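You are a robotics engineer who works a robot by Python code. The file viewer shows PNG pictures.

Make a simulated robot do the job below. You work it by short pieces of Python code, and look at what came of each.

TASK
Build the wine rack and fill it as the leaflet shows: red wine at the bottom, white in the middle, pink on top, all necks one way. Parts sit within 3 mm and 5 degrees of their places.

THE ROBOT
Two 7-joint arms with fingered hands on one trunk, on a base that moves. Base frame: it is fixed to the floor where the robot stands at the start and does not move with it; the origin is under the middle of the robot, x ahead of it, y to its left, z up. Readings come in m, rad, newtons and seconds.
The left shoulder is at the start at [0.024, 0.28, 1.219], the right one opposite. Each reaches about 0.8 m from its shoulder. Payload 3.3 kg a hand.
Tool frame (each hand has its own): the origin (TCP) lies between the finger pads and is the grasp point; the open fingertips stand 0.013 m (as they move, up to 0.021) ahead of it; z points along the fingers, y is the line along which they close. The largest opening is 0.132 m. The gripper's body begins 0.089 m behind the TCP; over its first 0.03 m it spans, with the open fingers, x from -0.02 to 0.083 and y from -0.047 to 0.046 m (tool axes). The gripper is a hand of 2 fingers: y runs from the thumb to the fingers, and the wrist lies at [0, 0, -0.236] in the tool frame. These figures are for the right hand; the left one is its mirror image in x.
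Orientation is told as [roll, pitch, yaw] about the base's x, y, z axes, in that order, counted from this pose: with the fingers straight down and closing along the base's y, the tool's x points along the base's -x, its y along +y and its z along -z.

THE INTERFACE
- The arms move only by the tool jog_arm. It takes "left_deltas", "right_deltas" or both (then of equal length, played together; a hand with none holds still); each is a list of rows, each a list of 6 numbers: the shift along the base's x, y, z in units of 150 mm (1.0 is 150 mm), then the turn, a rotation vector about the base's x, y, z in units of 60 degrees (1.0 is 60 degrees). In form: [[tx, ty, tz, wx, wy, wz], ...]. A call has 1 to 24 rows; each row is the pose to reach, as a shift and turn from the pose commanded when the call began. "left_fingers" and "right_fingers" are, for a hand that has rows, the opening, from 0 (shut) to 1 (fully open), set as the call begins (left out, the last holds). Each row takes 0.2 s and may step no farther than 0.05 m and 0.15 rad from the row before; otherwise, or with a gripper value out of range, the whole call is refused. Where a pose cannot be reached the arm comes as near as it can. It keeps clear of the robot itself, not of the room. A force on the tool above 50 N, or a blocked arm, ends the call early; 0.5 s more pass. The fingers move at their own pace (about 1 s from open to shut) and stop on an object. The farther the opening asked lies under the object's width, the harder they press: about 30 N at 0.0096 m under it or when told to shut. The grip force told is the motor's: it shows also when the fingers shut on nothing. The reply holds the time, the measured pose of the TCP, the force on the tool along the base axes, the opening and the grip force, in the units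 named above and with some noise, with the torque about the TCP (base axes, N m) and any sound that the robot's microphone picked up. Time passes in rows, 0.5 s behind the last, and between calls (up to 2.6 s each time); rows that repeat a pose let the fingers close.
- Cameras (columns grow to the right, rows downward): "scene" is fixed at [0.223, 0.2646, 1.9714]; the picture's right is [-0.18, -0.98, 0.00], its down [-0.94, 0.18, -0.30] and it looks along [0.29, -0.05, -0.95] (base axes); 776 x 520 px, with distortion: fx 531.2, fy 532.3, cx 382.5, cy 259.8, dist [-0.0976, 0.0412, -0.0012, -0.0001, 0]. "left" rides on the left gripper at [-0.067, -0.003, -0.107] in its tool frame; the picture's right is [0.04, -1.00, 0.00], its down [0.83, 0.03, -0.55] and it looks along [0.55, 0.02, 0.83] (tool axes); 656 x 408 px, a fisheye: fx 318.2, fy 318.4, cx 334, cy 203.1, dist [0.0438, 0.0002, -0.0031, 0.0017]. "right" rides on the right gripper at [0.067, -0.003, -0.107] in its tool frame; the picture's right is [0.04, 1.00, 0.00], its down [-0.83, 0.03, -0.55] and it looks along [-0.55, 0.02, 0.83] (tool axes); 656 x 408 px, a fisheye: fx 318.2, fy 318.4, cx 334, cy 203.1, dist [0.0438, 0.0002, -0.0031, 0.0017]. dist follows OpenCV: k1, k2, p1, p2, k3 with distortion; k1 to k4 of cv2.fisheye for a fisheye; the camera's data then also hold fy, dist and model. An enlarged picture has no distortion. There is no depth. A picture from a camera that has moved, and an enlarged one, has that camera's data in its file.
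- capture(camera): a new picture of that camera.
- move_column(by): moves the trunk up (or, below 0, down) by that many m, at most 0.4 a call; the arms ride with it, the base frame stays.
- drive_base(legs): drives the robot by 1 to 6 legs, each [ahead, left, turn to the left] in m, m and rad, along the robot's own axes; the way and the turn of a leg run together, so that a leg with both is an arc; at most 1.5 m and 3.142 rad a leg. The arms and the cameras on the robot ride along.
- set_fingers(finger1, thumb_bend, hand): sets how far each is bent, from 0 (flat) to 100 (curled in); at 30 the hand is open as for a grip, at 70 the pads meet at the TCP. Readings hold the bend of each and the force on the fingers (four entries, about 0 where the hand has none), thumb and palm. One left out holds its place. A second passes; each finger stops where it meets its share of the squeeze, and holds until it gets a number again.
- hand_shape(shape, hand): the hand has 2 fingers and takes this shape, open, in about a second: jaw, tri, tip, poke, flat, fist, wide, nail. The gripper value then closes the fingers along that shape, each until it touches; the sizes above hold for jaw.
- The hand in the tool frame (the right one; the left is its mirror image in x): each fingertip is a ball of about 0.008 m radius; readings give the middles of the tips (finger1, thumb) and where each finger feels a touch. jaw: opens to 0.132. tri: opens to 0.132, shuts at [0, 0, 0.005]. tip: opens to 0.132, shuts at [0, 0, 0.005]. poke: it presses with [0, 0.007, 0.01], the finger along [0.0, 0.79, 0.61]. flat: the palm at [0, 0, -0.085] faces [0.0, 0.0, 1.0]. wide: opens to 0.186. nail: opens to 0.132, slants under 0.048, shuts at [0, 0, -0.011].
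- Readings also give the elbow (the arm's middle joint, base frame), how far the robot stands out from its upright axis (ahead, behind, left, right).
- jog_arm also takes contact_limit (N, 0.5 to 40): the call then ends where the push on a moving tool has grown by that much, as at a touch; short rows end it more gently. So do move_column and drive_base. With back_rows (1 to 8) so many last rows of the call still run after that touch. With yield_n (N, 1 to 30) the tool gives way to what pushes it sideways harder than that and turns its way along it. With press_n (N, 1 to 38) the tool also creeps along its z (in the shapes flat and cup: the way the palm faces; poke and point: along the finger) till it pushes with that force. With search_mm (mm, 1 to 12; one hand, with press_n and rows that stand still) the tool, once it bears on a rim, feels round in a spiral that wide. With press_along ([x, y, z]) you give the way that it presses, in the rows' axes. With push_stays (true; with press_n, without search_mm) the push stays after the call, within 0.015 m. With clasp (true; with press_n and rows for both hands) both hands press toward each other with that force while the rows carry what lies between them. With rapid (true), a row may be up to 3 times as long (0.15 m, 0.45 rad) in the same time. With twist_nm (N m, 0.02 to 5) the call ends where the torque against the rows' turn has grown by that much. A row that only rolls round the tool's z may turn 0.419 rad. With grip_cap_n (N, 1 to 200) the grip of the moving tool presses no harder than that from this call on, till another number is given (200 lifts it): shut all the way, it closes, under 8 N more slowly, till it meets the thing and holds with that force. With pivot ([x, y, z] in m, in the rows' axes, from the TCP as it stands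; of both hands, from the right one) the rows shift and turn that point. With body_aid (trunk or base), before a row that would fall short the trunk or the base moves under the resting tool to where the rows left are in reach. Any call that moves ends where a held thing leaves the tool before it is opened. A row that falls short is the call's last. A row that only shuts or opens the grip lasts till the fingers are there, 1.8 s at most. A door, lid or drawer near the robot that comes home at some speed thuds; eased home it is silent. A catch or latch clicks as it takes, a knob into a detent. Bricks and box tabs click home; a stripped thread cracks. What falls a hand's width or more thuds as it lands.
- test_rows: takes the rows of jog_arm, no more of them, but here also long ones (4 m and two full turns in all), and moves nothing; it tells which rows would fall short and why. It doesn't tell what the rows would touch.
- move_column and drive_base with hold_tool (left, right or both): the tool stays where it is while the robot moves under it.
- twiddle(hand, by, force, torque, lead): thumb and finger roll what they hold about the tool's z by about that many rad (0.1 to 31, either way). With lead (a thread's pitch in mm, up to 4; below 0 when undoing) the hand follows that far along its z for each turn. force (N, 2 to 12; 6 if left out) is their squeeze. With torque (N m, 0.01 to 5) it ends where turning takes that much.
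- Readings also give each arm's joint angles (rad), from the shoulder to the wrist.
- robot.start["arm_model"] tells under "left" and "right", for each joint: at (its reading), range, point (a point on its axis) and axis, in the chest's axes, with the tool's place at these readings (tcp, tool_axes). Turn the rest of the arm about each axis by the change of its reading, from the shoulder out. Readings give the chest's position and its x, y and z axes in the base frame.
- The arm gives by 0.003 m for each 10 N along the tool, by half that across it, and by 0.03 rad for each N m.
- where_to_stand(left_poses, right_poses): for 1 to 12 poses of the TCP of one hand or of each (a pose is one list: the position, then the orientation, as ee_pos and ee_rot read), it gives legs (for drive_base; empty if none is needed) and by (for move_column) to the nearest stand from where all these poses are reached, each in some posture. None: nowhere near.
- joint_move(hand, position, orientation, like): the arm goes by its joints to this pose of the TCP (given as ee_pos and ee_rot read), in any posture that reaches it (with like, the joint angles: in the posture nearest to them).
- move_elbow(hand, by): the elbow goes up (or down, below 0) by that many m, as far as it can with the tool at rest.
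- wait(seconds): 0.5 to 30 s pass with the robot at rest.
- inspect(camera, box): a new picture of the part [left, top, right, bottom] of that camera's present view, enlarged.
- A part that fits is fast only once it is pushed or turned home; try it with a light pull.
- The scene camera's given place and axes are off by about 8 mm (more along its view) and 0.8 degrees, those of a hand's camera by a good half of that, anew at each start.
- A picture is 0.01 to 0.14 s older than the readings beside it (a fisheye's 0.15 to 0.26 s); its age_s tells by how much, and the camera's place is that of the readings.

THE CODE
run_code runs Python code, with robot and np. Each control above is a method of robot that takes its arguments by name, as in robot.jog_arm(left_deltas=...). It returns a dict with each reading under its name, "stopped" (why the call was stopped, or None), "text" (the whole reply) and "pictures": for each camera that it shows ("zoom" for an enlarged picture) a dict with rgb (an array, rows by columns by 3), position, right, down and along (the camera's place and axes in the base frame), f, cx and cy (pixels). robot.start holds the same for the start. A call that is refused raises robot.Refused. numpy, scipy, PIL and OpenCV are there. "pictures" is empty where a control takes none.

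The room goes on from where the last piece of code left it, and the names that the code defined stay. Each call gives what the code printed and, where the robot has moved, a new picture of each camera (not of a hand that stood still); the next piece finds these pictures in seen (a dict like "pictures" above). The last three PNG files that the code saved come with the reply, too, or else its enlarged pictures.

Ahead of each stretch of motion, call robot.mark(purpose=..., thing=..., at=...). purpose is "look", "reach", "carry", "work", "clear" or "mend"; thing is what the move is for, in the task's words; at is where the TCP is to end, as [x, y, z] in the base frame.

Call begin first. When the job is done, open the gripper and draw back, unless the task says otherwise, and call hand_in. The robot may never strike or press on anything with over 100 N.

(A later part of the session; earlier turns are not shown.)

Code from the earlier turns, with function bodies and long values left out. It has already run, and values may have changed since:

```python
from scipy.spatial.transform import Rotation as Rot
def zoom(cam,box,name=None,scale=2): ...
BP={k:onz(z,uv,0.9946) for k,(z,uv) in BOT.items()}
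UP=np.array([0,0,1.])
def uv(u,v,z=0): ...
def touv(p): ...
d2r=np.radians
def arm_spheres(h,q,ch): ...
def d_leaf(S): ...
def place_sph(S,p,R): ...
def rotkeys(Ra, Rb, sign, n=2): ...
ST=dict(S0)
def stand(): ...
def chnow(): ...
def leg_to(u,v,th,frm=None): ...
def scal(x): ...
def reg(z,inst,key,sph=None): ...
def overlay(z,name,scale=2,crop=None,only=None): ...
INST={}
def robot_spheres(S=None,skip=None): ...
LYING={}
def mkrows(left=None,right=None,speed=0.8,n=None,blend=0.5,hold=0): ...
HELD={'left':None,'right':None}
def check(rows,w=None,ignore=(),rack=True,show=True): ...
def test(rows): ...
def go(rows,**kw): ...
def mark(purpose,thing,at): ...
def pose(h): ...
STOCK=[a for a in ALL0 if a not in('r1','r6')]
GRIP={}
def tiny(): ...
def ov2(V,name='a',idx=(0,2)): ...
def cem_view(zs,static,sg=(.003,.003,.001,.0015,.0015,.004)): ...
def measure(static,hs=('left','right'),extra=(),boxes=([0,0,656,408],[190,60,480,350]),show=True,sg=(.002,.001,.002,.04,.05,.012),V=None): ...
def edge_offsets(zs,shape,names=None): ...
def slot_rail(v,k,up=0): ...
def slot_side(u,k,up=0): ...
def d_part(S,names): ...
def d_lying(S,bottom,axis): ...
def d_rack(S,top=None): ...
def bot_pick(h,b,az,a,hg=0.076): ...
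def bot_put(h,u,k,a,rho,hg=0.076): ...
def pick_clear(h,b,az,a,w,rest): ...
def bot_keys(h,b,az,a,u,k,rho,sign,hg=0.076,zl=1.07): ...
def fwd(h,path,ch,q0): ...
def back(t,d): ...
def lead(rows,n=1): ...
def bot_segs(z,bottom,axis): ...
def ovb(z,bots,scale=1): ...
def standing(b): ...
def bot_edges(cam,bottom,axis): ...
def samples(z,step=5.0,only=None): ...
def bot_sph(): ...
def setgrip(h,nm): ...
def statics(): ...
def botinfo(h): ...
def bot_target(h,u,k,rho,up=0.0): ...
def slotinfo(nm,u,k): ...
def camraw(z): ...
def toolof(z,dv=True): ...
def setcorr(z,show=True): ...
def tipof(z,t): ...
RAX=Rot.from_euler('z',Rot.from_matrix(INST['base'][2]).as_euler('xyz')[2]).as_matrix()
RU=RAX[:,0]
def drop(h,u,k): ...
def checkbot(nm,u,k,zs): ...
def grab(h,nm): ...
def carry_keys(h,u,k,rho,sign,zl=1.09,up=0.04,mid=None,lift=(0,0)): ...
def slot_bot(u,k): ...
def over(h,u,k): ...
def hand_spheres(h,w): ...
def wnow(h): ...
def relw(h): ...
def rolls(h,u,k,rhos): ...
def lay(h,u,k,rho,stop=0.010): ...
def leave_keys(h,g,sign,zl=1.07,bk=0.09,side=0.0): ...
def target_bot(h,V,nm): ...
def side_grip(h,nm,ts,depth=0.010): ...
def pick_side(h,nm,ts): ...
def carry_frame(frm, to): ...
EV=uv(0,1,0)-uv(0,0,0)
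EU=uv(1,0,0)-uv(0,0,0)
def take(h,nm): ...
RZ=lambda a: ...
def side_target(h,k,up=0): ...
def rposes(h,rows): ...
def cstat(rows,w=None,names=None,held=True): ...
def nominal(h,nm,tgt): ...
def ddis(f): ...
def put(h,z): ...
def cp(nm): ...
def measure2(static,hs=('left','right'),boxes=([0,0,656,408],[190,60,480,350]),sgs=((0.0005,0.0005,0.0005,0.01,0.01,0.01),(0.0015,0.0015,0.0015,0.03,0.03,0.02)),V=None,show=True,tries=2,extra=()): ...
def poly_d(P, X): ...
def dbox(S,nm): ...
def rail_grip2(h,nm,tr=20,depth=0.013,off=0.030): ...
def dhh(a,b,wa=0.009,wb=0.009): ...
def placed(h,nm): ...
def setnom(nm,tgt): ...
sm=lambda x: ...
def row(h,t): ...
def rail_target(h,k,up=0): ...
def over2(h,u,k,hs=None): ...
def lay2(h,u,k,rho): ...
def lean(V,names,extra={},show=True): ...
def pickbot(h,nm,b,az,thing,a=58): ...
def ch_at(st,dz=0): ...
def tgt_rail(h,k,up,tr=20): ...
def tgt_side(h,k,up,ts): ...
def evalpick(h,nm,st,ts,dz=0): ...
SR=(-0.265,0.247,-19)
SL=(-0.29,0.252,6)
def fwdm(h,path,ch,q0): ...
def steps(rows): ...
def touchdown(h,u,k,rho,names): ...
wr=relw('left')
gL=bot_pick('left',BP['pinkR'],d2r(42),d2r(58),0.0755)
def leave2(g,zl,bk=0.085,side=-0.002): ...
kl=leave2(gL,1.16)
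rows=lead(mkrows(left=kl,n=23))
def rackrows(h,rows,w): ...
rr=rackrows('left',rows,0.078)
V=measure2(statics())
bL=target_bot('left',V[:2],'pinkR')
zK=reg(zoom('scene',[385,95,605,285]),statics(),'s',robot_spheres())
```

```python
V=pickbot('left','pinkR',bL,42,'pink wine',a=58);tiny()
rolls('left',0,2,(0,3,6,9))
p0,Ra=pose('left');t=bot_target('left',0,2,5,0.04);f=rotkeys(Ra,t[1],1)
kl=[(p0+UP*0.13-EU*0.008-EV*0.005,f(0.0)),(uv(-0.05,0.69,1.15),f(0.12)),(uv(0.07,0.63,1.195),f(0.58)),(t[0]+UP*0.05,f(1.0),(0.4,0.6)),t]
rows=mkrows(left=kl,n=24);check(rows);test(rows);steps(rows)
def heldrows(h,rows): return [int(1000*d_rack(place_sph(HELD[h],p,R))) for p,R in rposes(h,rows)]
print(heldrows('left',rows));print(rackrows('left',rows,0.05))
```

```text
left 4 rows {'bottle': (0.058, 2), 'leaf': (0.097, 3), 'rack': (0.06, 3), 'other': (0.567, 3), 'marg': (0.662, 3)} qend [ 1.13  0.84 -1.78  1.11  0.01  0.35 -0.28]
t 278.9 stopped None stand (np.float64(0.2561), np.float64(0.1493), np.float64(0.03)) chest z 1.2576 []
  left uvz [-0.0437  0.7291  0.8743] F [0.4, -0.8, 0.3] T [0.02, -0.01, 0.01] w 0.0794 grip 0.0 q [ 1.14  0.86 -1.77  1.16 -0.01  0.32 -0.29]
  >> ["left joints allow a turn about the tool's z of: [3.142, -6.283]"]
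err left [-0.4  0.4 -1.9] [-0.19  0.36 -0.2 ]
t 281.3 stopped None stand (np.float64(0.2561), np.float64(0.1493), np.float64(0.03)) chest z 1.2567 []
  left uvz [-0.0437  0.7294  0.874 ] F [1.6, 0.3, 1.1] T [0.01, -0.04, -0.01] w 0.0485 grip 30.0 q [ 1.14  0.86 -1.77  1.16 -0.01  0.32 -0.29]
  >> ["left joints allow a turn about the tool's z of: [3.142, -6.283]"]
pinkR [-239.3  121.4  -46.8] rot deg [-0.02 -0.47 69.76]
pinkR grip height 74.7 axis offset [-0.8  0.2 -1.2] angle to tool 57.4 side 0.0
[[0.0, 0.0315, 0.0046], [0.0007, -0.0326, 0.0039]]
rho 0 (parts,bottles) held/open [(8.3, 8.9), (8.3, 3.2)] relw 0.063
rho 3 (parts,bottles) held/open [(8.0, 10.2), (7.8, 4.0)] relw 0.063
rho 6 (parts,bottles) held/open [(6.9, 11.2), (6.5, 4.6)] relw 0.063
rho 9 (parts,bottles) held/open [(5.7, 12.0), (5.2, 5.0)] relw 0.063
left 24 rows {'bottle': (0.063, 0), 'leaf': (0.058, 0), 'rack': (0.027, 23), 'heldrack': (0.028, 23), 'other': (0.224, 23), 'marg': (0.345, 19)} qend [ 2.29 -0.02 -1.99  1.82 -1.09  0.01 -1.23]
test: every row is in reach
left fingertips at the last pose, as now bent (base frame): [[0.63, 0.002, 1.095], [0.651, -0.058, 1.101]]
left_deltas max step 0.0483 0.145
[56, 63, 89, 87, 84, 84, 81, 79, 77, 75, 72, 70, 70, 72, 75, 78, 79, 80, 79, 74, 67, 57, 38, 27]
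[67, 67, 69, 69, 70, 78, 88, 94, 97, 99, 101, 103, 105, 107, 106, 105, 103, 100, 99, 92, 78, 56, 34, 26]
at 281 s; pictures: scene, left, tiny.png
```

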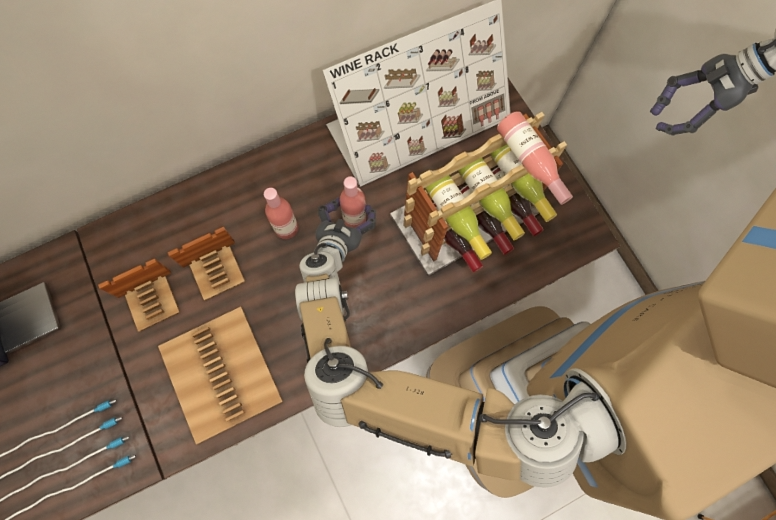

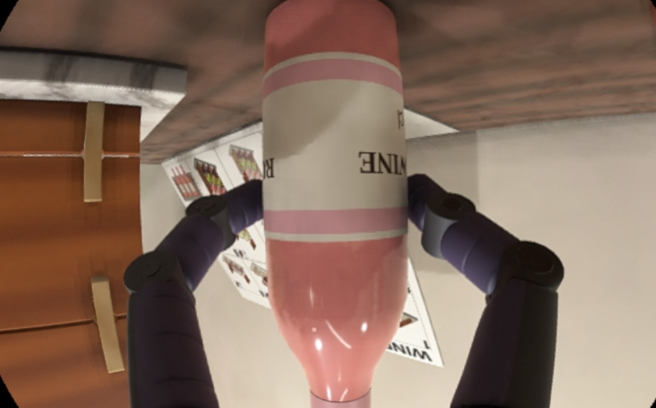

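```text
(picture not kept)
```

```python
mark('carry','pink wine',bot_target('left',0,2,5)[0])
r=go(rows)
V=over2('left',0,2,hs=('left','right'))
ov2(V,'a',idx=(1,3));rolls('left',0,2,(3,5,7))
```

```text
t 287.2 stopped None stand (np.float64(0.2561), np.float64(0.1493), np.float64(0.03)) chest z 1.2585 []
  left uvz [0.2077 0.6041 1.1036] F [0.8, 0.1, -3.9] T [0.01, 0.02, -0.03] w 0.0478 grip 30.2 q [ 2.26 -0.01 -1.94  1.83 -1.15 -0.01 -1.23]
  >> ["left joints allow a turn about the tool's z of: [1.92, -4.189]"]
pinkR [  1.7  57.1 254.6] rot deg [88.52 57.54 -1.21]
pinkR grip height 75.0 axis offset [-1.1  0.6 -1.7] angle to tool 56.5 side 0.0
pinkR mid offset u,v,z [ 1.8 -0.4 42.4] yaw 0.0 neck-up 0.8
[[0.0, 0.0315, 0.0046], [0.0007, -0.0326, 0.0039]] corr [ 1.2 -0.1 -0.8]
rho 3 (parts,bottles) held/open [(7.5, 9.7), (7.3, 3.5)] relw 0.063
rho 5 (parts,bottles) held/open [(6.7, 10.4), (6.4, 3.9)] relw 0.063
rho 7 (parts,bottles) held/open [(5.9, 11.0), (5.4, 4.2)] relw 0.063
at 287 s; pictures: scene, left, a.png
```

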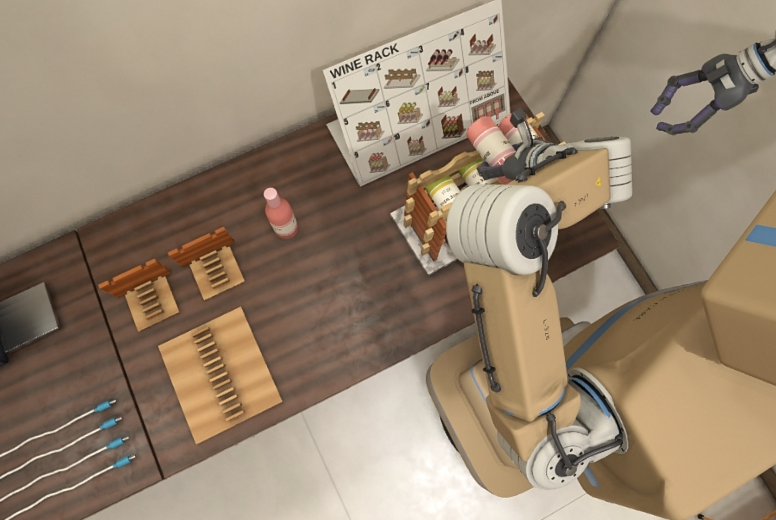

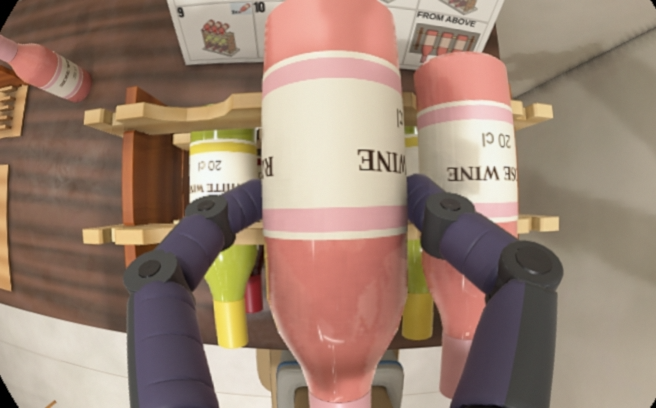

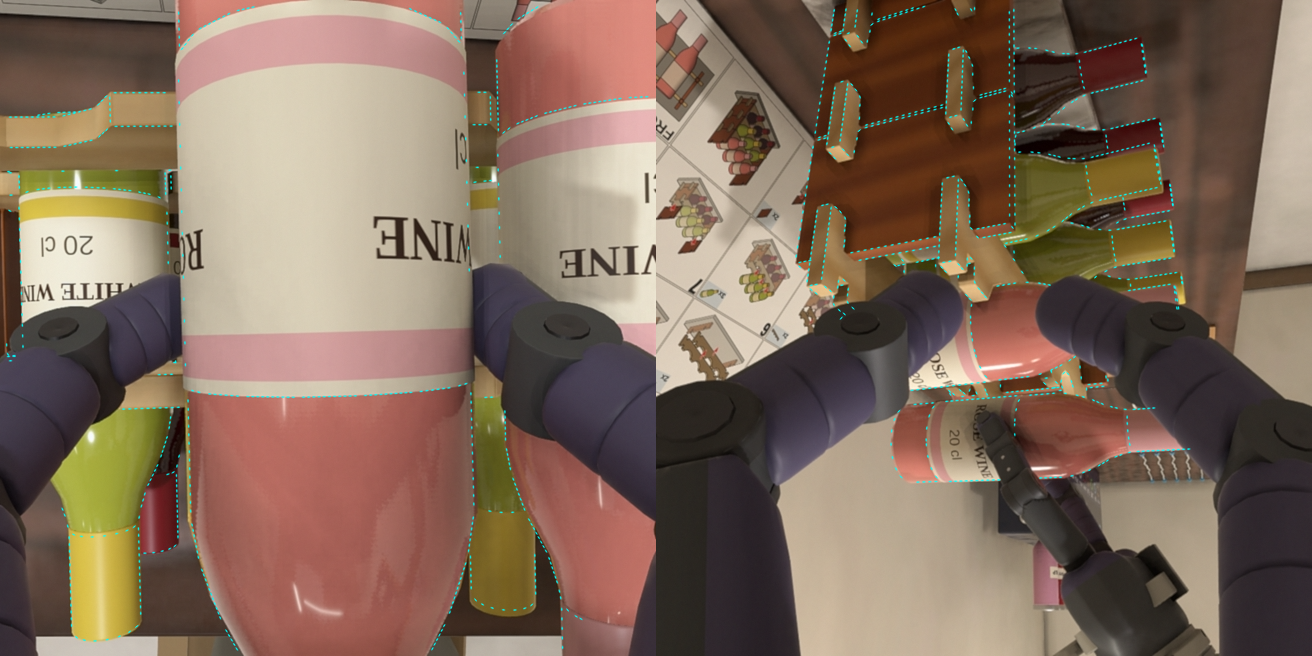

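```python
t1=bot_target('left',0,2,5,0.011);t1=(t1[0]+RU*0.001,t1[1]);rows=mkrows(left=[t1],speed=0.4);check(rows)
mark('carry','pink wine',bot_target('left',0,2,5)[0])
r=go(rows)
V=over2('left',0,2,hs=('left','right'))
e=RAX.T@(INST['pinkR'][1]-slot_bot(0,2)[0])
if r['stopped'] is None and np.abs(e[:2]).max()<0.003:
    V=touchdown('left',0,2,5,['L2','R2','r2','r3','pinkN']);slotinfo('pinkN',0.08,2)
```

```text
left 3 rows {'bottle': (0.38, 2), 'leaf': (0.224, 2), 'rack': (0.012, 2), 'heldrack': (0.005, 2), 'other': (0.223, 0), 'marg': (0.339, 0)} qend [ 2.2  -0.03 -2.    1.85 -1.11 -0.1  -1.19]
t 288.1 stopped None stand (np.float64(0.2561), np.float64(0.1493), np.float64(0.03)) chest z 1.2585 []
  left uvz [0.2061 0.6037 1.0704] F [-0.5, 0.1, -3.1] T [0.0, 0.0, 0.01] w 0.0478 grip 30.2 q [ 2.19 -0.03 -1.98  1.86 -1.13 -0.1  -1.18]
  >> ["left joints allow a turn about the tool's z of: [1.92, -4.189]"]
pinkR [ -1.7  58.6 226.3] rot deg [90.65 56.2   0.74]
pinkR grip height 75.1 axis offset [-0.8  0.6 -1.3] angle to tool 57.0 side -0.0
pinkR mid offset u,v,z [-1.5  1.1 13. ] yaw 0.2 neck-up -0.4
[[0.0, 0.0315, 0.0046], [0.0007, -0.0326, 0.0039]] corr [0.2 1.1 2.2]
t 289.6 stopped stopped in row 3 (left hand): the force on the tool changed by as much as was asked; the commanded pose now lies on the row's line, as far along as the tool got stand (np.float64(0.2561), np.float64(0.1493), np.float64(0.03)) chest z 1.2585 []
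  left uvz [0.2061 0.6031 1.0627] F [0.1, 0.0, -1.5] T [-0.03, -0.01, 0.0] w 0.0478 grip 30.3 q [ 2.17 -0.04 -1.99  1.86 -1.12 -0.13 -1.18]
  >> ["left joints allow a turn about the tool's z of: [1.92, -4.189]", "stopped in row 3 (left hand): the force on the tool changed by as much as was asked; the commanded pose now lies on the row's line, as far along as the tool got"]
pinkR [ -0.3  56.3 213.3] rot deg [91.19 54.53  1.16]
[('l', 512, 521, 0.37), ('l', 481, 511, 0.5), ('r', 149, 154, 0.4), ('r', 728, 752, 0.42)]
L2 [-135.8    0.5  180. ] rot deg [ 0.74 -0.28 89.98]
R2 [135.1  -0.2 180. ] rot deg [  0.01  -0.02 -89.85]
r2 [ -0.1  38.8 206.3] rot deg [-0.26 -0.01 -0.04]
r3 [  0.  -37.7 206. ] rot deg [ 0.11  0.09 -0.07]
pinkN [ 79.2  57.  214.6] rot deg [90.44 22.16  1.01]
pinkR [ -0.   56.8 214. ] rot deg [90.8  54.27  0.84]
corr left [1.1 1.3 0.1] [-0.1   0.07 -0.01]
pinkR mid offset u,v,z [ 0.1 -0.7  0.5] yaw 0.2 neck-up -0.5
[29.0, 0.0, 0.1, 0.0, 28.8, 0.0] [[0.0, 0.0315, 0.0046], [0.0007, -0.0326, 0.0039]]
pinkN mid offset u,v,z [ 0.  -0.5  1.2] yaw 0.8 neck-up -0.4
at 290 s; pictures: scene, left, a.png
```

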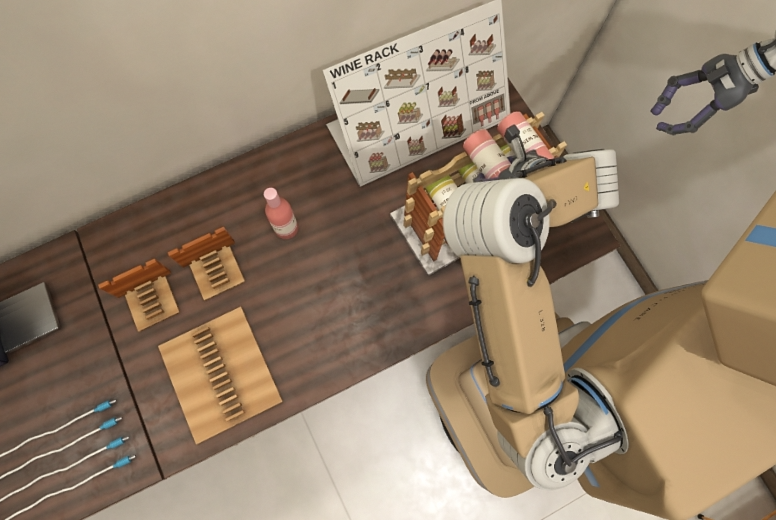

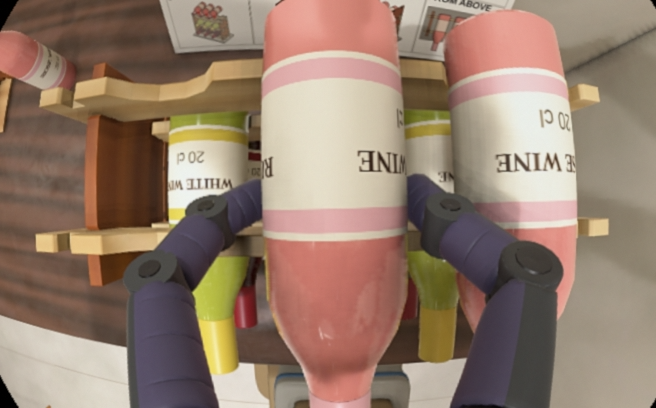

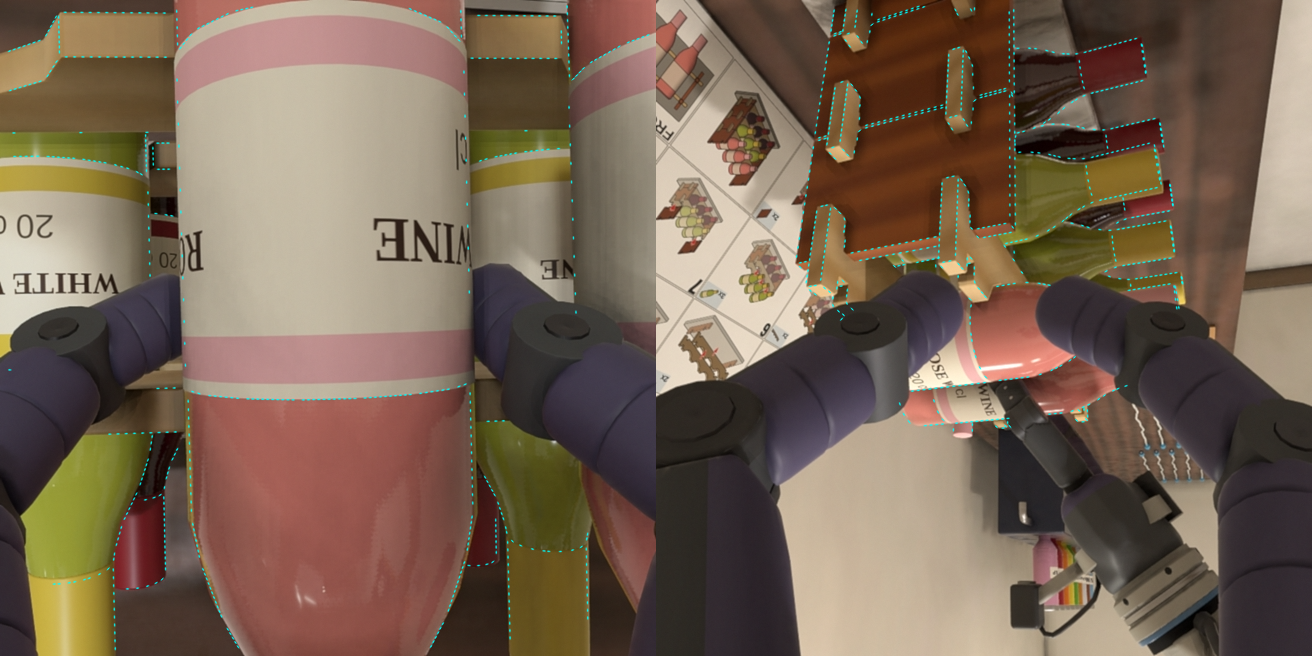

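```python
wr=relw('left');drop('left',0,2);LYING['pinkN']=(INST['pinkN'][1].copy(),INST['pinkN'][2][:,2].copy());print(wr)
gL=bot_pick('left',BP['pinkL'],d2r(14),d2r(58),0.0755)
p,R=pose('left');f=rotkeys(R,gL[1],-1);pre=back(gL,0.085);print(np.degrees(2*np.linalg.norm(Rot.from_matrix(f(0.5)@R.T).as_rotvec())),touv(pre[0]))
kl=[(p-R[:,2]*0.02+UP*0.055-RU*0.002,R,(0.3,0.5)),(uv(0.03,0.60,1.15),f(0.38)),(uv(-0.20,0.67,1.04),f(0.9)),pre]
rows=lead(mkrows(left=kl,n=23));steps(rows)
check(rows,w={'left':wr});test(rows);print(rackrows('left',rows,wr))
print(np.round([touv(p) for p,R in rposes('left',rows)],3).T)
```

```text
0.06259999999999999
164.26454500116046 [-0.2123  0.7061  0.9213]
Traceback (most recent call last):
  File "code166", line 5, in <module>
    rows=lead(mkrows(left=kl,n=23));steps(rows)
              ~~~~~~^^^^^^^^^^^^^^
AssertionError: ('too long', np.float64(20.492857666140388), np.float64(1.0137809446147188))
at 290 s; pictures: none, as the robot has not moved
```

```python
gL=bot_pick('left',BP['pinkL'],d2r(20),d2r(58),0.0755)
f=rotkeys(R,gL[1],-1);pre=back(gL,0.095)
kl=[(p-R[:,2]*0.02+UP*0.055-RU*0.002,R,(0.3,0.5)),(uv(0.03,0.60,1.15),f(0.36)),(uv(-0.19,0.66,1.05),f(0.80)),pre]
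rows=lead(mkrows(left=kl,n=23));steps(rows)
check(rows,w={'left':wr});test(rows);rr=rackrows('left',rows,wr);print(rr)
print(np.round([touv(p_) for p_,R_ in rposes('left',rows)],3).T)
```

```text
left_deltas max step 0.0337 0.146
left 24 rows {'bottle': (0.054, 23), 'leaf': (0.237, 23), 'rack': (0.004, 0), 'other': (0.222, 2), 'marg': (0.322, 3)} qend [ 1.34  1.19 -2.06  1.29  0.17  0.22 -0.02]
test: every row is in reach
left fingertips at the last pose, as now bent (base frame): [[0.612, 0.378, 0.922], [0.615, 0.442, 0.923]]
[3, 5, 19, 38, 46, 59, 62, 60, 58, 60, 68, 79, 94, 112, 131, 148, 164, 180, 195, 207, 214, 217, 221, 222]
[[ 0.207  0.206  0.205  0.189  0.163  0.138  0.113  0.087  0.062  0.036  0.01  -0.016 -0.042 -0.068 -0.094 -0.119 -0.142 -0.164 -0.184 -0.2   -0.21
  -0.216 -0.221 -0.223]
 [ 0.603  0.601  0.597  0.594  0.594  0.595  0.596  0.598  0.601  0.605  0.609  0.614  0.62   0.627  0.634  0.641  0.649  0.657  0.665  0.674  0.685
   0.693  0.698  0.7  ]
 [ 1.061  1.074  1.102  1.127  1.134  1.139  1.141  1.142  1.141  1.137  1.132  1.125  1.116  1.105  1.094  1.08   1.066  1.049  1.029  1.005  0.975
   0.951  0.935  0.927]]
at 290 s; pictures: scene
```

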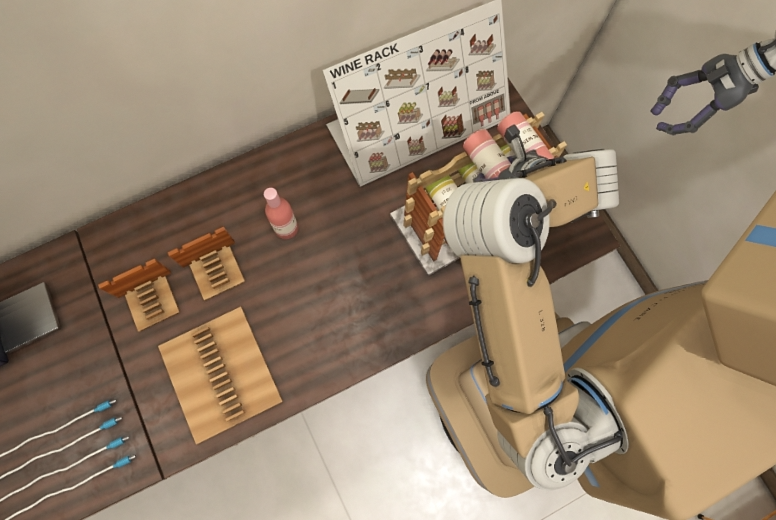

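```python
cstat(rows,w={'left':0.078},names=['R3'])
mark('clear','pink wine',pre[0])
r=go(rows,left_fingers=0.475)
V=measure2(statics())
bL=target_bot('left',V[:2],'pinkL')
zK=reg(zoom('scene',[385,95,605,285]),statics(),'s',robot_spheres())
checkbot('pinkN',0.08,2,[zK]+V[2:]);checkbot('pinkR',0,2,[zK]+V[2:]);overlay(zK,'k',1.5)
```

```text
left hand [530 534 544 542 525 509 493 477 460 442 424 405 385 358 326 293 261 229 197 164 130 107  93  87] 
   held []
t 296.1 stopped None stand (np.float64(0.2561), np.float64(0.1493), np.float64(0.03)) chest z 1.2611 []
  left uvz [-0.2218  0.7024  0.9245] F [-0.2, 0.0, 0.4] T [-0.01, 0.02, 0.0] w 0.0628 grip 0.0 q [ 1.32  1.21 -2.02  1.31  0.14  0.2  -0.04]
  >> ["left joints allow a turn about the tool's z of: [3.142, -3.316]"]
[('l', 402, 405, 0.42), ('l', 163, 166, 0.88), ('r', 153, 156, 0.35), ('r', 728, 770, 0.4)]
corr left [-2.  -2.2 -0.7] [0.15 0.09 0.03]
corr right [1.7 0.5 0.8] [0.   0.06 0.1 ]
scores [0.8, 0.72]
pinkL moved [ 0. -0.]
pinkN mid offset u,v,z [ 0.1 -0.6  0.9] yaw 0.2 neck-up -0.5
pinkR mid offset u,v,z [-0.  -1.4  0.7] yaw 0.1 neck-up -0.2
at 296 s; pictures: scene, left, k.png
```

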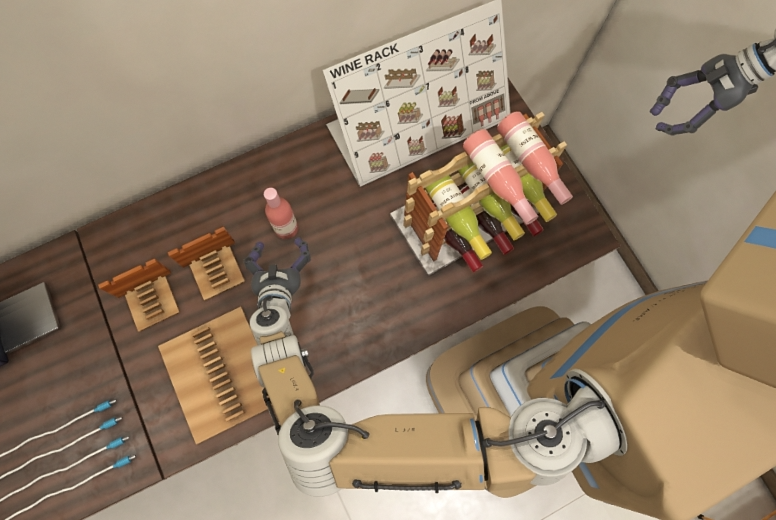

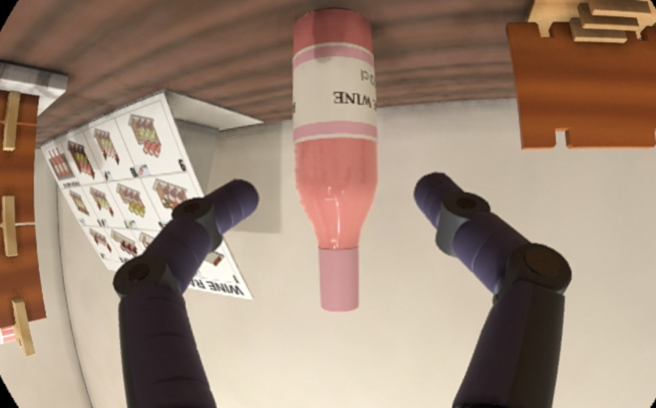

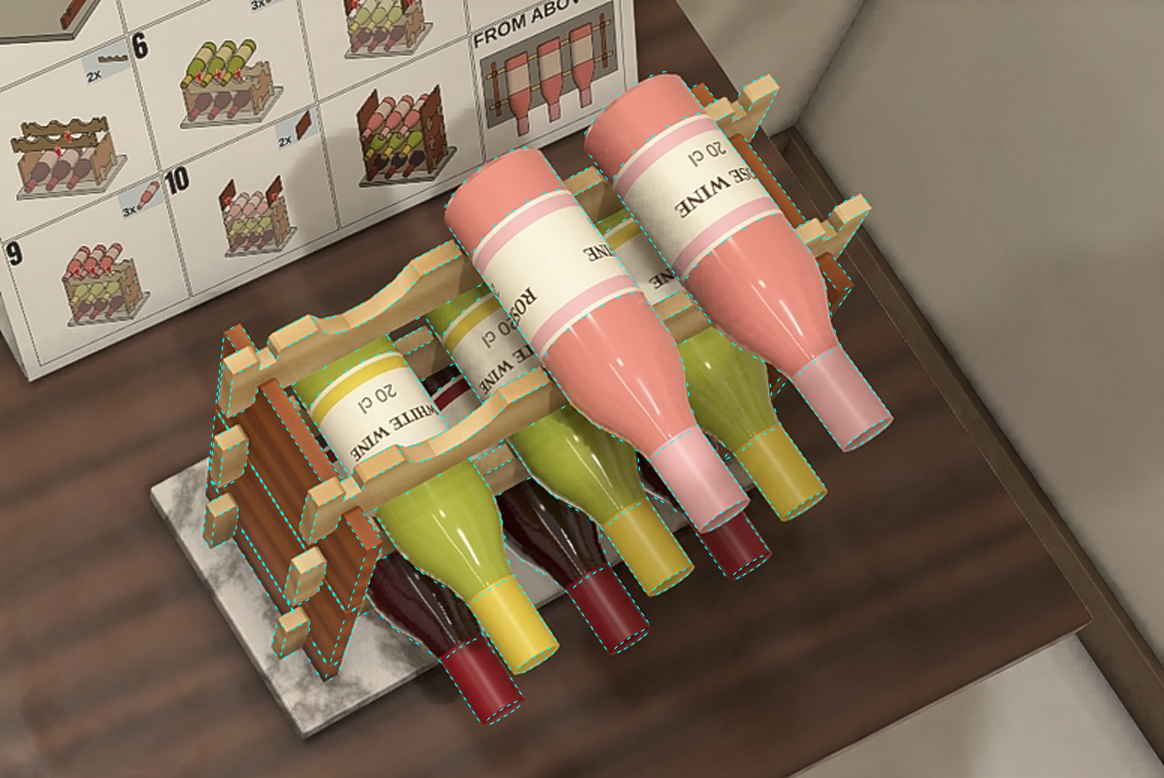

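```python
V=pickbot('left','pinkL',bL,20,'pink wine',a=58);tiny()
rolls('left',-0.08,2,(0,3,6,9))
p0,Ra=pose('left');t=bot_target('left',-0.08,2,5,0.045);f=rotkeys(Ra,t[1],1)
kl=[(p0+UP*0.07-EV*0.005,f(0.0)),(uv(-0.16,0.70,1.10),f(0.25)),(uv(-0.02,0.63,1.19),f(0.65)),(t[0]+UP*0.045,f(0.97),(0.4,0.6)),t]
rows=mkrows(left=kl,n=24);check(rows);test(rows);steps(rows)
print(heldrows('left',rows));print(rackrows('left',rows,0.05));cstat(rows,names=['R3'])
print([round(float((place_sph(HELD['left'],p_,R_)[:,2]-HELD['left'][:,3]).min()),3) for p_,R_ in rposes('left',rows)])
```

```text
left 5 rows {'leaf': (0.161, 4), 'rack': (0.196, 4), 'other': (0.562, 4), 'marg': (0.232, 4)} qend [ 1.11  0.78 -1.91  0.68  0.21  0.38  0.08]
t 297.7 stopped None stand (np.float64(0.2561), np.float64(0.1493), np.float64(0.03)) chest z 1.2611 []
  left uvz [-0.1957  0.7774  0.8768] F [0.6, -0.9, 0.0] T [-0.02, 0.02, 0.04] w 0.0774 grip 0.0 q [ 1.14  0.81 -1.91  0.75  0.18  0.35  0.07]
  >> ["left joints allow a turn about the tool's z of: [3.491, -4.887]"]
err left [-0.6  1.2  0.5] [-0.17  0.08  0.35]
t 300.2 stopped None stand (np.float64(0.2561), np.float64(0.1493), np.float64(0.03)) chest z 1.2591 []
  left uvz [-0.1951  0.7753  0.8767] F [0.7, 0.3, 0.1] T [-0.03, 0.01, -0.04] w 0.0481 grip 30.1 q [ 1.14  0.82 -1.92  0.77  0.18  0.33  0.07]
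  >> ["left joints allow a turn about the tool's z of: [3.491, -6.283]"]
pinkL [-389.5  176.1  -46.5] rot deg [ 0.33  0.37 70.15]
pinkL grip height 75.5 axis offset [-1.3  0.4 -2.1] angle to tool 58.0 side 0.4
[[-0.0006, 0.0324, 0.0045], [-0.0003, -0.0319, 0.0036]]
rho 0 (parts,bottles) held/open [(7.4, 8.5), (7.4, 2.5)] relw 0.063
rho 3 (parts,bottles) held/open [(6.7, 10.1), (6.5, 3.3)] relw 0.063
rho 6 (parts,bottles) held/open [(5.6, 11.2), (5.2, 3.8)] relw 0.063
rho 9 (parts,bottles) held/open [(4.4, 12.1), (3.9, 4.1)] relw 0.063
left 24 rows {'leaf': (0.174, 0), 'rack': (0.029, 23), 'heldrack': (0.032, 23), 'other': (0.299, 23), 'marg': (0.346, 0)} qend [ 2.32  0.24 -2.04  2.04 -1.07 -0.04 -1.29]
test: every row is in reach
left fingertips at the last pose, as now bent (base frame): [[0.603, 0.077, 1.099], [0.624, 0.017, 1.105]]
left_deltas max step 0.042 0.14
[214, 216, 221, 216, 201, 188, 176, 165, 155, 146, 138, 132, 125, 119, 112, 104, 96, 87, 80, 75, 67, 58, 42, 32]
[206, 208, 204, 196, 190, 183, 176, 168, 160, 153, 146, 140, 135, 130, 125, 120, 112, 103, 94, 88, 78, 57, 37, 28]
left hand [ 67  79 107 142 176 208 239 268 296 322 344 362 380 397 413 428 443 457 470 484 496 502 496 491] 
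   held [ 96  96  98 107 127 152 178 203 228 251 274 296 316 336 356 376 395 415 434 454 473 483 481 476]
[0.809, 0.836, 0.874, 0.913, 0.945, 0.973, 0.997, 1.019, 1.038, 1.055, 1.071, 1.085, 1.098, 1.11, 1.119, 1.126, 1.131, 1.132, 1.131, 1.127, 1.119, 1.107, 1.088, 1.076]
at 300 s; pictures: scene, left, tiny.png
```

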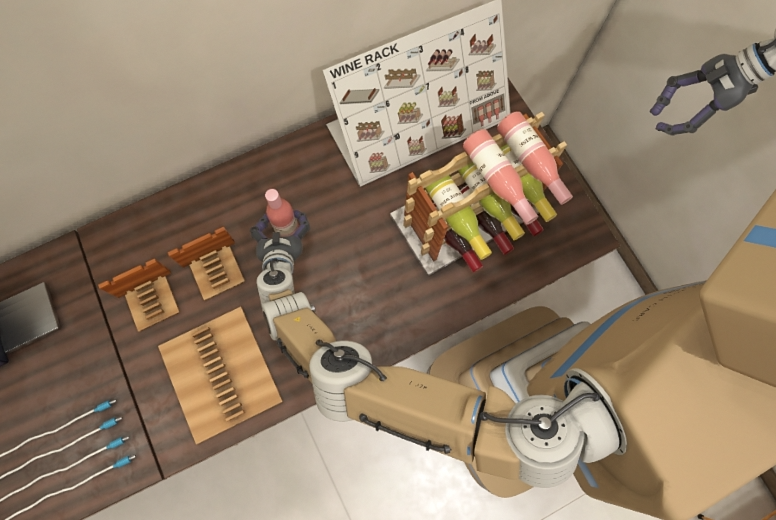

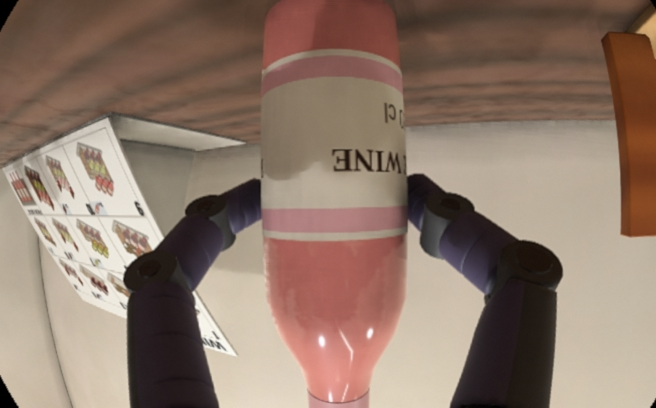

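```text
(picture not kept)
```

```python
mark('carry','pink wine',bot_target('left',-0.08,2,5)[0])
r=go(rows)
V=over2('left',-0.08,2,hs=('left','right'))
ov2(V,'a',idx=(1,3));rolls('left',-0.08,2,(3,5,7))
```

```text
t 306.1 stopped None stand (np.float64(0.2561), np.float64(0.1493), np.float64(0.03)) chest z 1.2591 []
  left uvz [0.1274 0.5999 1.1058] F [0.2, 0.5, -3.3] T [-0.03, 0.01, -0.03] w 0.0477 grip 30.0 q [ 2.37  0.23 -2.09  2.05 -1.01 -0.02 -1.28]
  >> ["left joints allow a turn about the tool's z of: [1.745, -4.363]"]
pinkL [-77.1  57.2 257. ] rot deg [ 71.95  79.8  -18.34]
pinkL grip height 75.5 axis offset [-2.1  1.2 -3. ] angle to tool 55.2 side 0.2
pinkL mid offset u,v,z [ 2.4 -0.2 47.1] yaw -0.6 neck-up 3.1
[[-0.0006, 0.0324, 0.0045], [-0.0005, -0.0315, 0.0042]] corr [ 1.5 -0.9  0.1]
rho 3 (parts,bottles) held/open [(5.7, 9.1), (5.5, 2.1)] relw 0.063
rho 5 (parts,bottles) held/open [(4.9, 9.9), (4.6, 2.6)] relw 0.063
rho 7 (parts,bottles) held/open [(4.1, 10.6), (3.7, 2.9)] relw 0.063
at 306 s; pictures: scene, left, a.png
```

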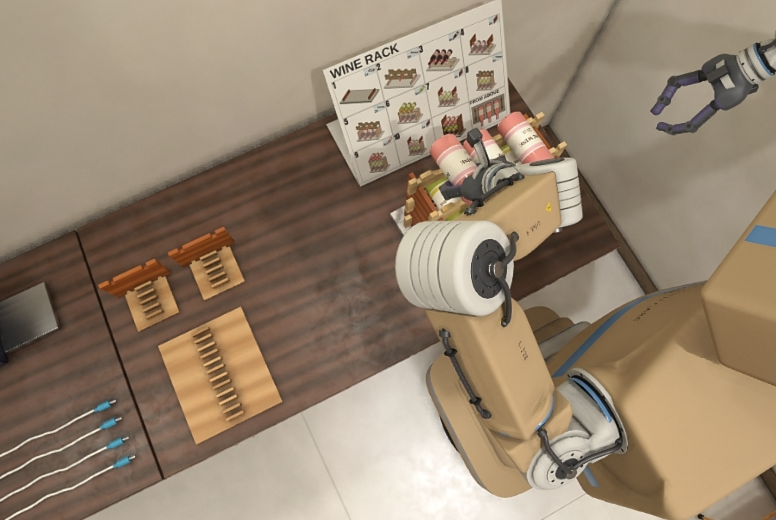

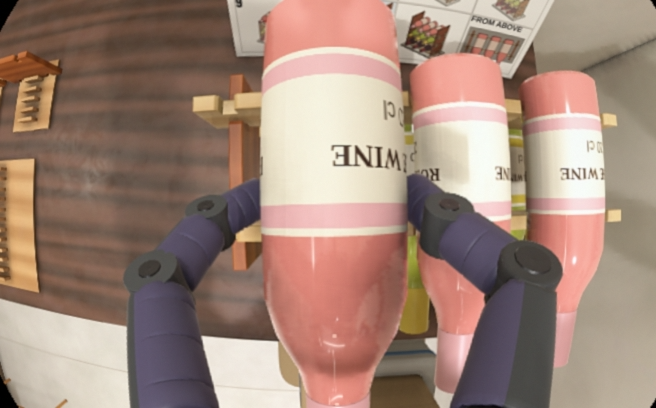

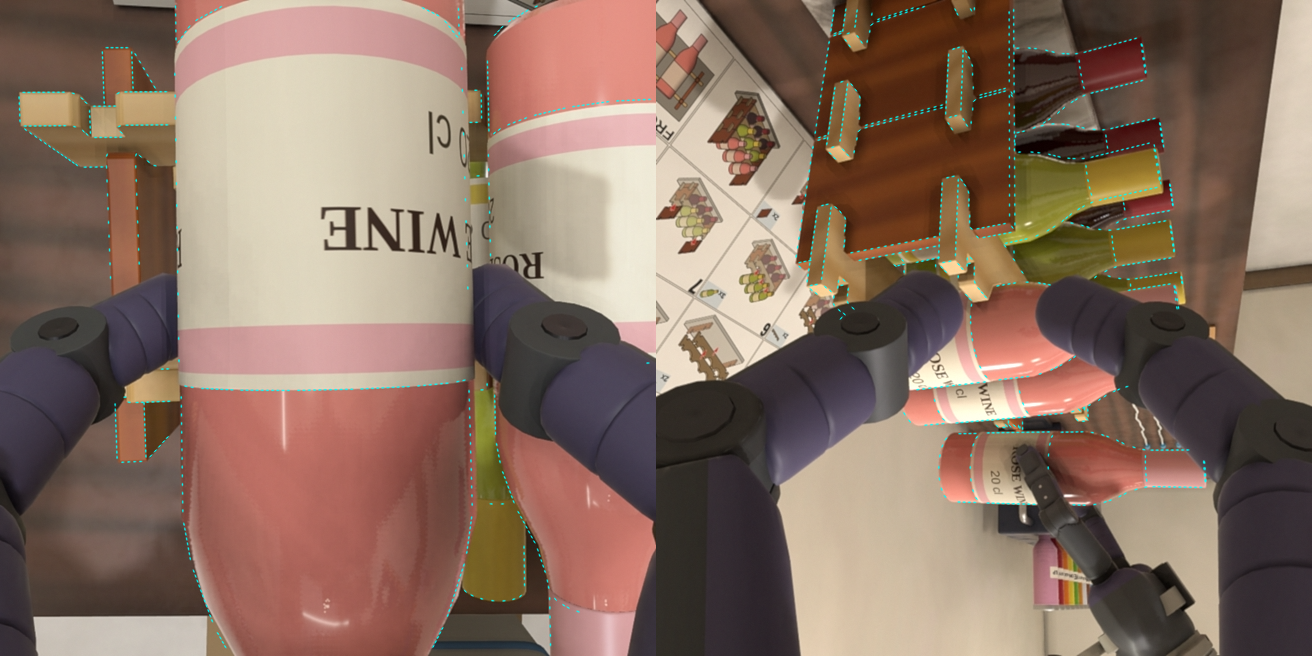

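```python
t1=bot_target('left',-0.08,2,4,0.012);t1=(t1[0]+RU*0.001,t1[1]);rows=mkrows(left=[t1],speed=0.35);check(rows)
mark('carry','pink wine',bot_target('left',-0.08,2,4)[0])
r=go(rows)
V=over2('left',-0.08,2,hs=('left','right'))
e=RAX.T@(INST['pinkL'][1]-slot_bot(-0.08,2)[0])
if r['stopped'] is None and np.abs(e[:2]).max()<0.003:
    V=touchdown('left',-0.08,2,4,['L2','R2','r2','r3','pinkN','pinkR']);slotinfo('pinkN',0.08,2);slotinfo('pinkR',0,2)
```

```text
left 3 rows {'leaf': (0.228, 2), 'rack': (0.011, 2), 'heldrack': (0.006, 2), 'other': (0.298, 0), 'marg': (0.417, 2)} qend [ 2.28  0.17 -2.13  2.1  -1.02 -0.2  -1.2 ]
t 307.1 stopped None stand (np.float64(0.2561), np.float64(0.1493), np.float64(0.03)) chest z 1.2591 []
  left uvz [0.128  0.5988 1.0702] F [0.7, -0.1, -3.7] T [0.01, 0.03, 0.0] w 0.0477 grip 30.1 q [ 2.3   0.15 -2.14  2.1  -1.02 -0.18 -1.18]
  >> ["left joints allow a turn about the tool's z of: [1.92, -4.189]"]
pinkL [-80.7  58.1 226.5] rot deg [88.45 81.68 -1.24]
pinkL grip height 75.7 axis offset [-2.   1.2 -2.9] angle to tool 55.3 side 0.2
pinkL mid offset u,v,z [-0.4  0.6 13.7] yaw 0.3 neck-up 0.2
[[-0.0006, 0.0324, 0.0045], [-0.0005, -0.0315, 0.0042]] corr [ 0.7 -0.2  2.2]
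t 308.6 stopped stopped in row 3 (left hand): the force on the tool changed by as much as was asked; the commanded pose now lies on the row's line, as far along as the tool got stand (np.float64(0.2561), np.float64(0.1493), np.float64(0.03)) chest z 1.2591 []
  left uvz [0.1263 0.5995 1.0604] F [-1.1, -0.2, -2.4] T [-0.02, -0.02, -0.03] w 0.0477 grip 29.9 q [ 2.27  0.14 -2.16  2.11 -1.01 -0.23 -1.17]
  >> ["left joints allow a turn about the tool's z of: [1.92, -4.189]", "stopped in row 3 (left hand): the force on the tool changed by as much as was asked; the commanded pose now lies on the row's line, as far along as the tool got"]
pinkL [-80.5  57.5 213.3] rot deg [94.02 81.62  4.07]
[('l', 474, 478, 0.41), ('l', 456, 472, 0.45), ('r', 156, 157, 0.39), ('r', 746, 780, 0.38)]
L2 [-135.6    0.2  180. ] rot deg [-0.27 -0.12 89.98]
R2 [135.   -0.2 179.9] rot deg [ -0.07   0.02 -89.91]
r2 [ -0.1  38.4 206.2] rot deg [-0.02  0.15 -0.01]
r3 [  0.3 -37.8 205.9] rot deg [ 0.04  0.   -0.1 ]
pinkN [ 80.5  57.1 214.4] rot deg [90.47 22.17  0.4 ]
pinkR [ -1.   56.4 213.7] rot deg [90.18 54.27  0.97]
pinkL [-80.7  57.9 213.9] rot deg [93.63 81.87  3.69]
corr left [ 1.3 -0.4  0.3] [-0.01  0.02 -0.02]
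pinkL mid offset u,v,z [-0.6  0.4  0.4] yaw 0.1 neck-up -0.5
[29.2, 0.0, 0.0, 0.0, 29.5, 0.0] [[-0.0006, 0.0324, 0.0045], [-0.0005, -0.0315, 0.0042]]
pinkN mid offset u,v,z [ 0.7 -0.4  1. ] yaw 0.2 neck-up -0.4
pinkR mid offset u,v,z [-0.2 -1.1  0.6] yaw 0.8 neck-up -0.1
at 309 s; pictures: scene, left, a.png
```

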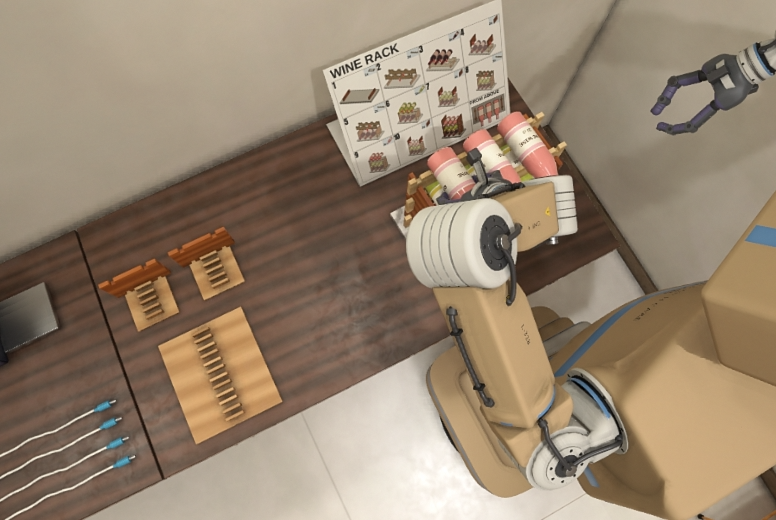

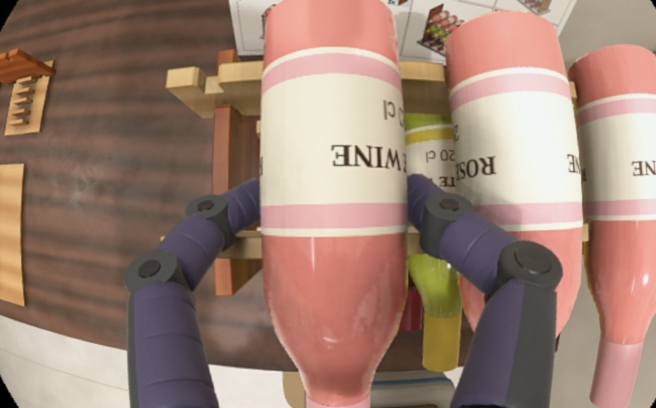

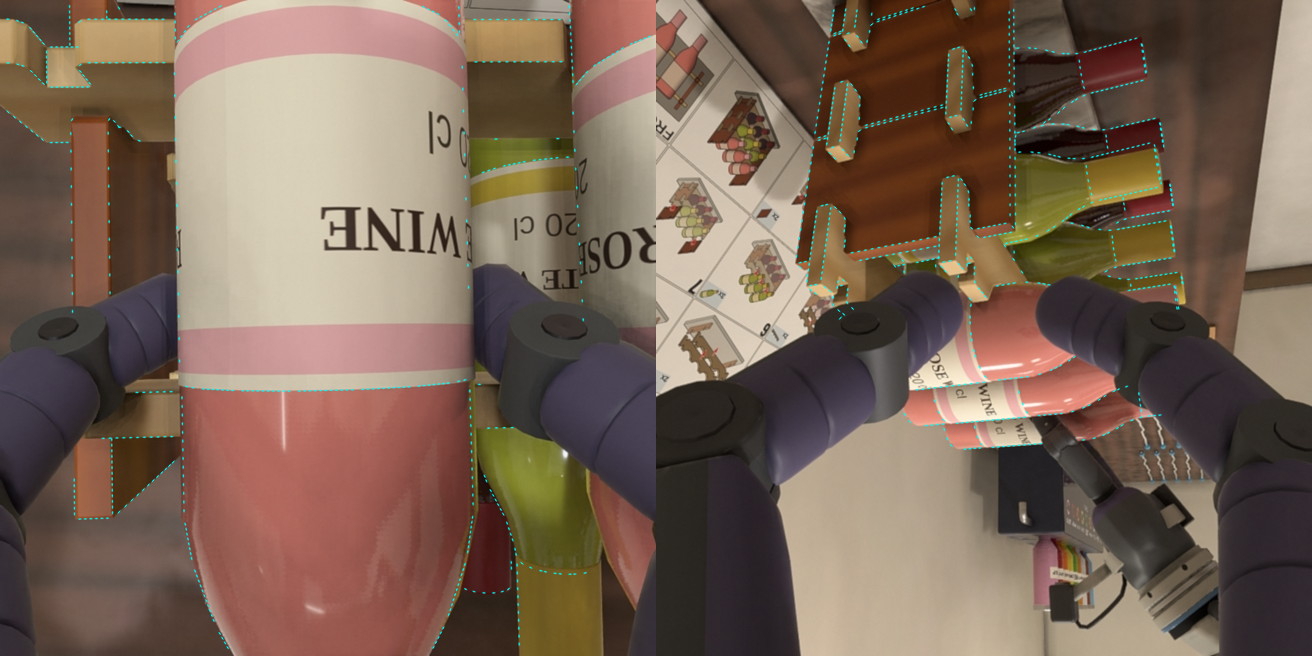

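```python
wr=relw('left');drop('left',-0.08,2)
for n in('pinkN','pinkR'): LYING[n]=(INST[n][1].copy(),INST[n][2][:,2].copy())
gL=side_grip('left','L3',24,0.012);gR=side_grip('right','R3',33,0.012)
cf=carry_frame(stand(),SL)
tL=cf((gL[0]+UP*0.20-EV*0.07,gL[1]));print(touv(tL[0]))
pL=pose('left');f=rotkeys(pL[1],tL[1],-1)
kl=[(pL[0]-pL[1][:,2]*0.02+UP*0.055-RU*0.002,pL[1],(0.3,0.5)),(uv(0.06,0.59,1.15),f(0.3)),tL]
rows=lead(mkrows(left=kl,speed=0.85))
check(rows,w={'left':0.0615});test(rows);rr=rackrows('left',rows,0.0615);print(rr)
```

```text
[-0.0445  0.5993  1.0846]
left 20 rows {'leaf': (0.274, 19), 'rack': (0.004, 0), 'other': (0.298, 2), 'marg': (0.35, 14)} qend [ 2.17  0.78 -2.17  1.45 -1.11  0.73 -0.71]
test: every row is in reach
left fingertips at the last pose, as now bent (base frame): [[0.534, 0.197, 1.079], [0.592, 0.222, 1.08]]
[3, 3, 13, 37, 44, 49, 53, 56, 59, 63, 67, 72, 69, 66, 67, 71, 78, 84, 87, 89]
at 309 s; pictures: scene
```

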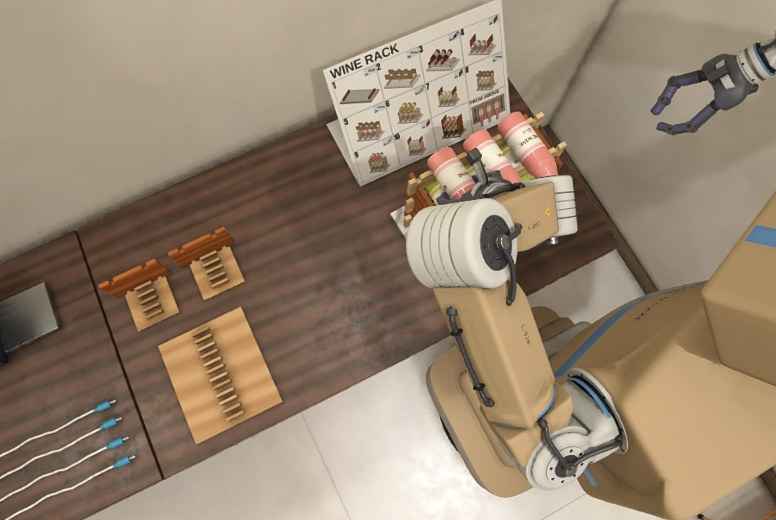

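```python
mark('clear','pink wine',tL[0])
r=go(rows,left_fingers=0.468)
V=measure2(statics())
zK=reg(zoom('scene',[385,95,605,285]),statics(),'s',robot_spheres())
for n,u in(('pinkL',-0.08),('pinkR',0),('pinkN',0.08)): checkbot(n,u,2,[zK]+V)
overlay(zK,'k',1.5)
def drivecheck(to,n=12):
    s0=stand();leg=leg_to(*to);x,y,a=ST['robot x, y, heading'];c=chnow();out={'left':[],'right':[]};P=[]
    S={h:np.vstack([place_sph(hand_spheres(h,max(ST[h+'_width'],0.009)),*pose(h)),arm_spheres(h,np.array(ST[h+'_joint angles']),c)]+([place_sph(HELD[h],*pose(h))] if HELD[h] is not None else [])) for h in out}
    p=np.array([x,y,0.]);p0=p.copy();b=a
    for i in range(n):
        m=b+leg[2]/n/2;p=p+np.array([leg[0]*np.cos(m)-leg[1]*np.sin(m),leg[0]*np.sin(m)+leg[1]*np.cos(m),0])/n;b+=leg[2]/n
        Q=Rot.from_euler('z',b-a).as_matrix();P.append(np.round(touv(p)[:2],3).tolist())
        for h in out:
            T=np.c_[p+(S[h][:,:3]-p0)@Q.T,S[h][:,3]];out[h].append(int(1000*min([d_rack(T),d_leaf(T)]+[dbox(T,k)[0] for k in STOCK if k!='base'])))
    print(P);print(out)
drivecheck(SR)
```

```text
t 314.3 stopped None stand (np.float64(0.2561), np.float64(0.1493), np.float64(0.03)) chest z 1.2578 []
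  left uvz [-0.044   0.5991  1.0848] F [-0.4, 0.5, 0.0] T [0.03, 0.04, 0.0] w 0.0618 grip 0.0 q [ 2.16  0.79 -2.14  1.47 -1.14  0.7  -0.7 ]
  >> ["left joints allow a turn about the tool's z of: [2.443, -3.84]"]
[('l', 222, 223, 0.33), ('l', 964, 1001, 0.49), ('r', 155, 157, 0.39), ('r', 752, 787, 0.41)]
corr left [-0.9 -0.6 -0.9] [-0.04  0.04 -0.05]
corr right [1.3 1.2 1.1] [-0.12 -0.04  0.06]
scores [0.77, 0.73]
pinkL mid offset u,v,z [ 0.2 -0.1  0.7] yaw -0.1 neck-up -0.2
pinkR mid offset u,v,z [-0.  -1.3  0.6] yaw 0.1 neck-up -0.2
pinkN mid offset u,v,z [ 0.2 -0.6  0.8] yaw 0.1 neck-up -0.4
[[0.214, 0.164], [0.172, 0.178], [0.129, 0.19], [0.086, 0.201], [0.043, 0.211], [-0.0, 0.22], [-0.044, 0.227], [-0.088, 0.234], [-0.132, 0.239], [-0.176, 0.243], [-0.221, 0.246], [-0.265, 0.247]]
{'left': [141, 193, 246, 231, 226, 227, 229, 232, 236, 241, 253, 276], 'right': [115, 87, 58, 49, 51, 55, 49, 71, 97, 107, 134, 159]}
at 314 s; pictures: scene, left, k.png
```

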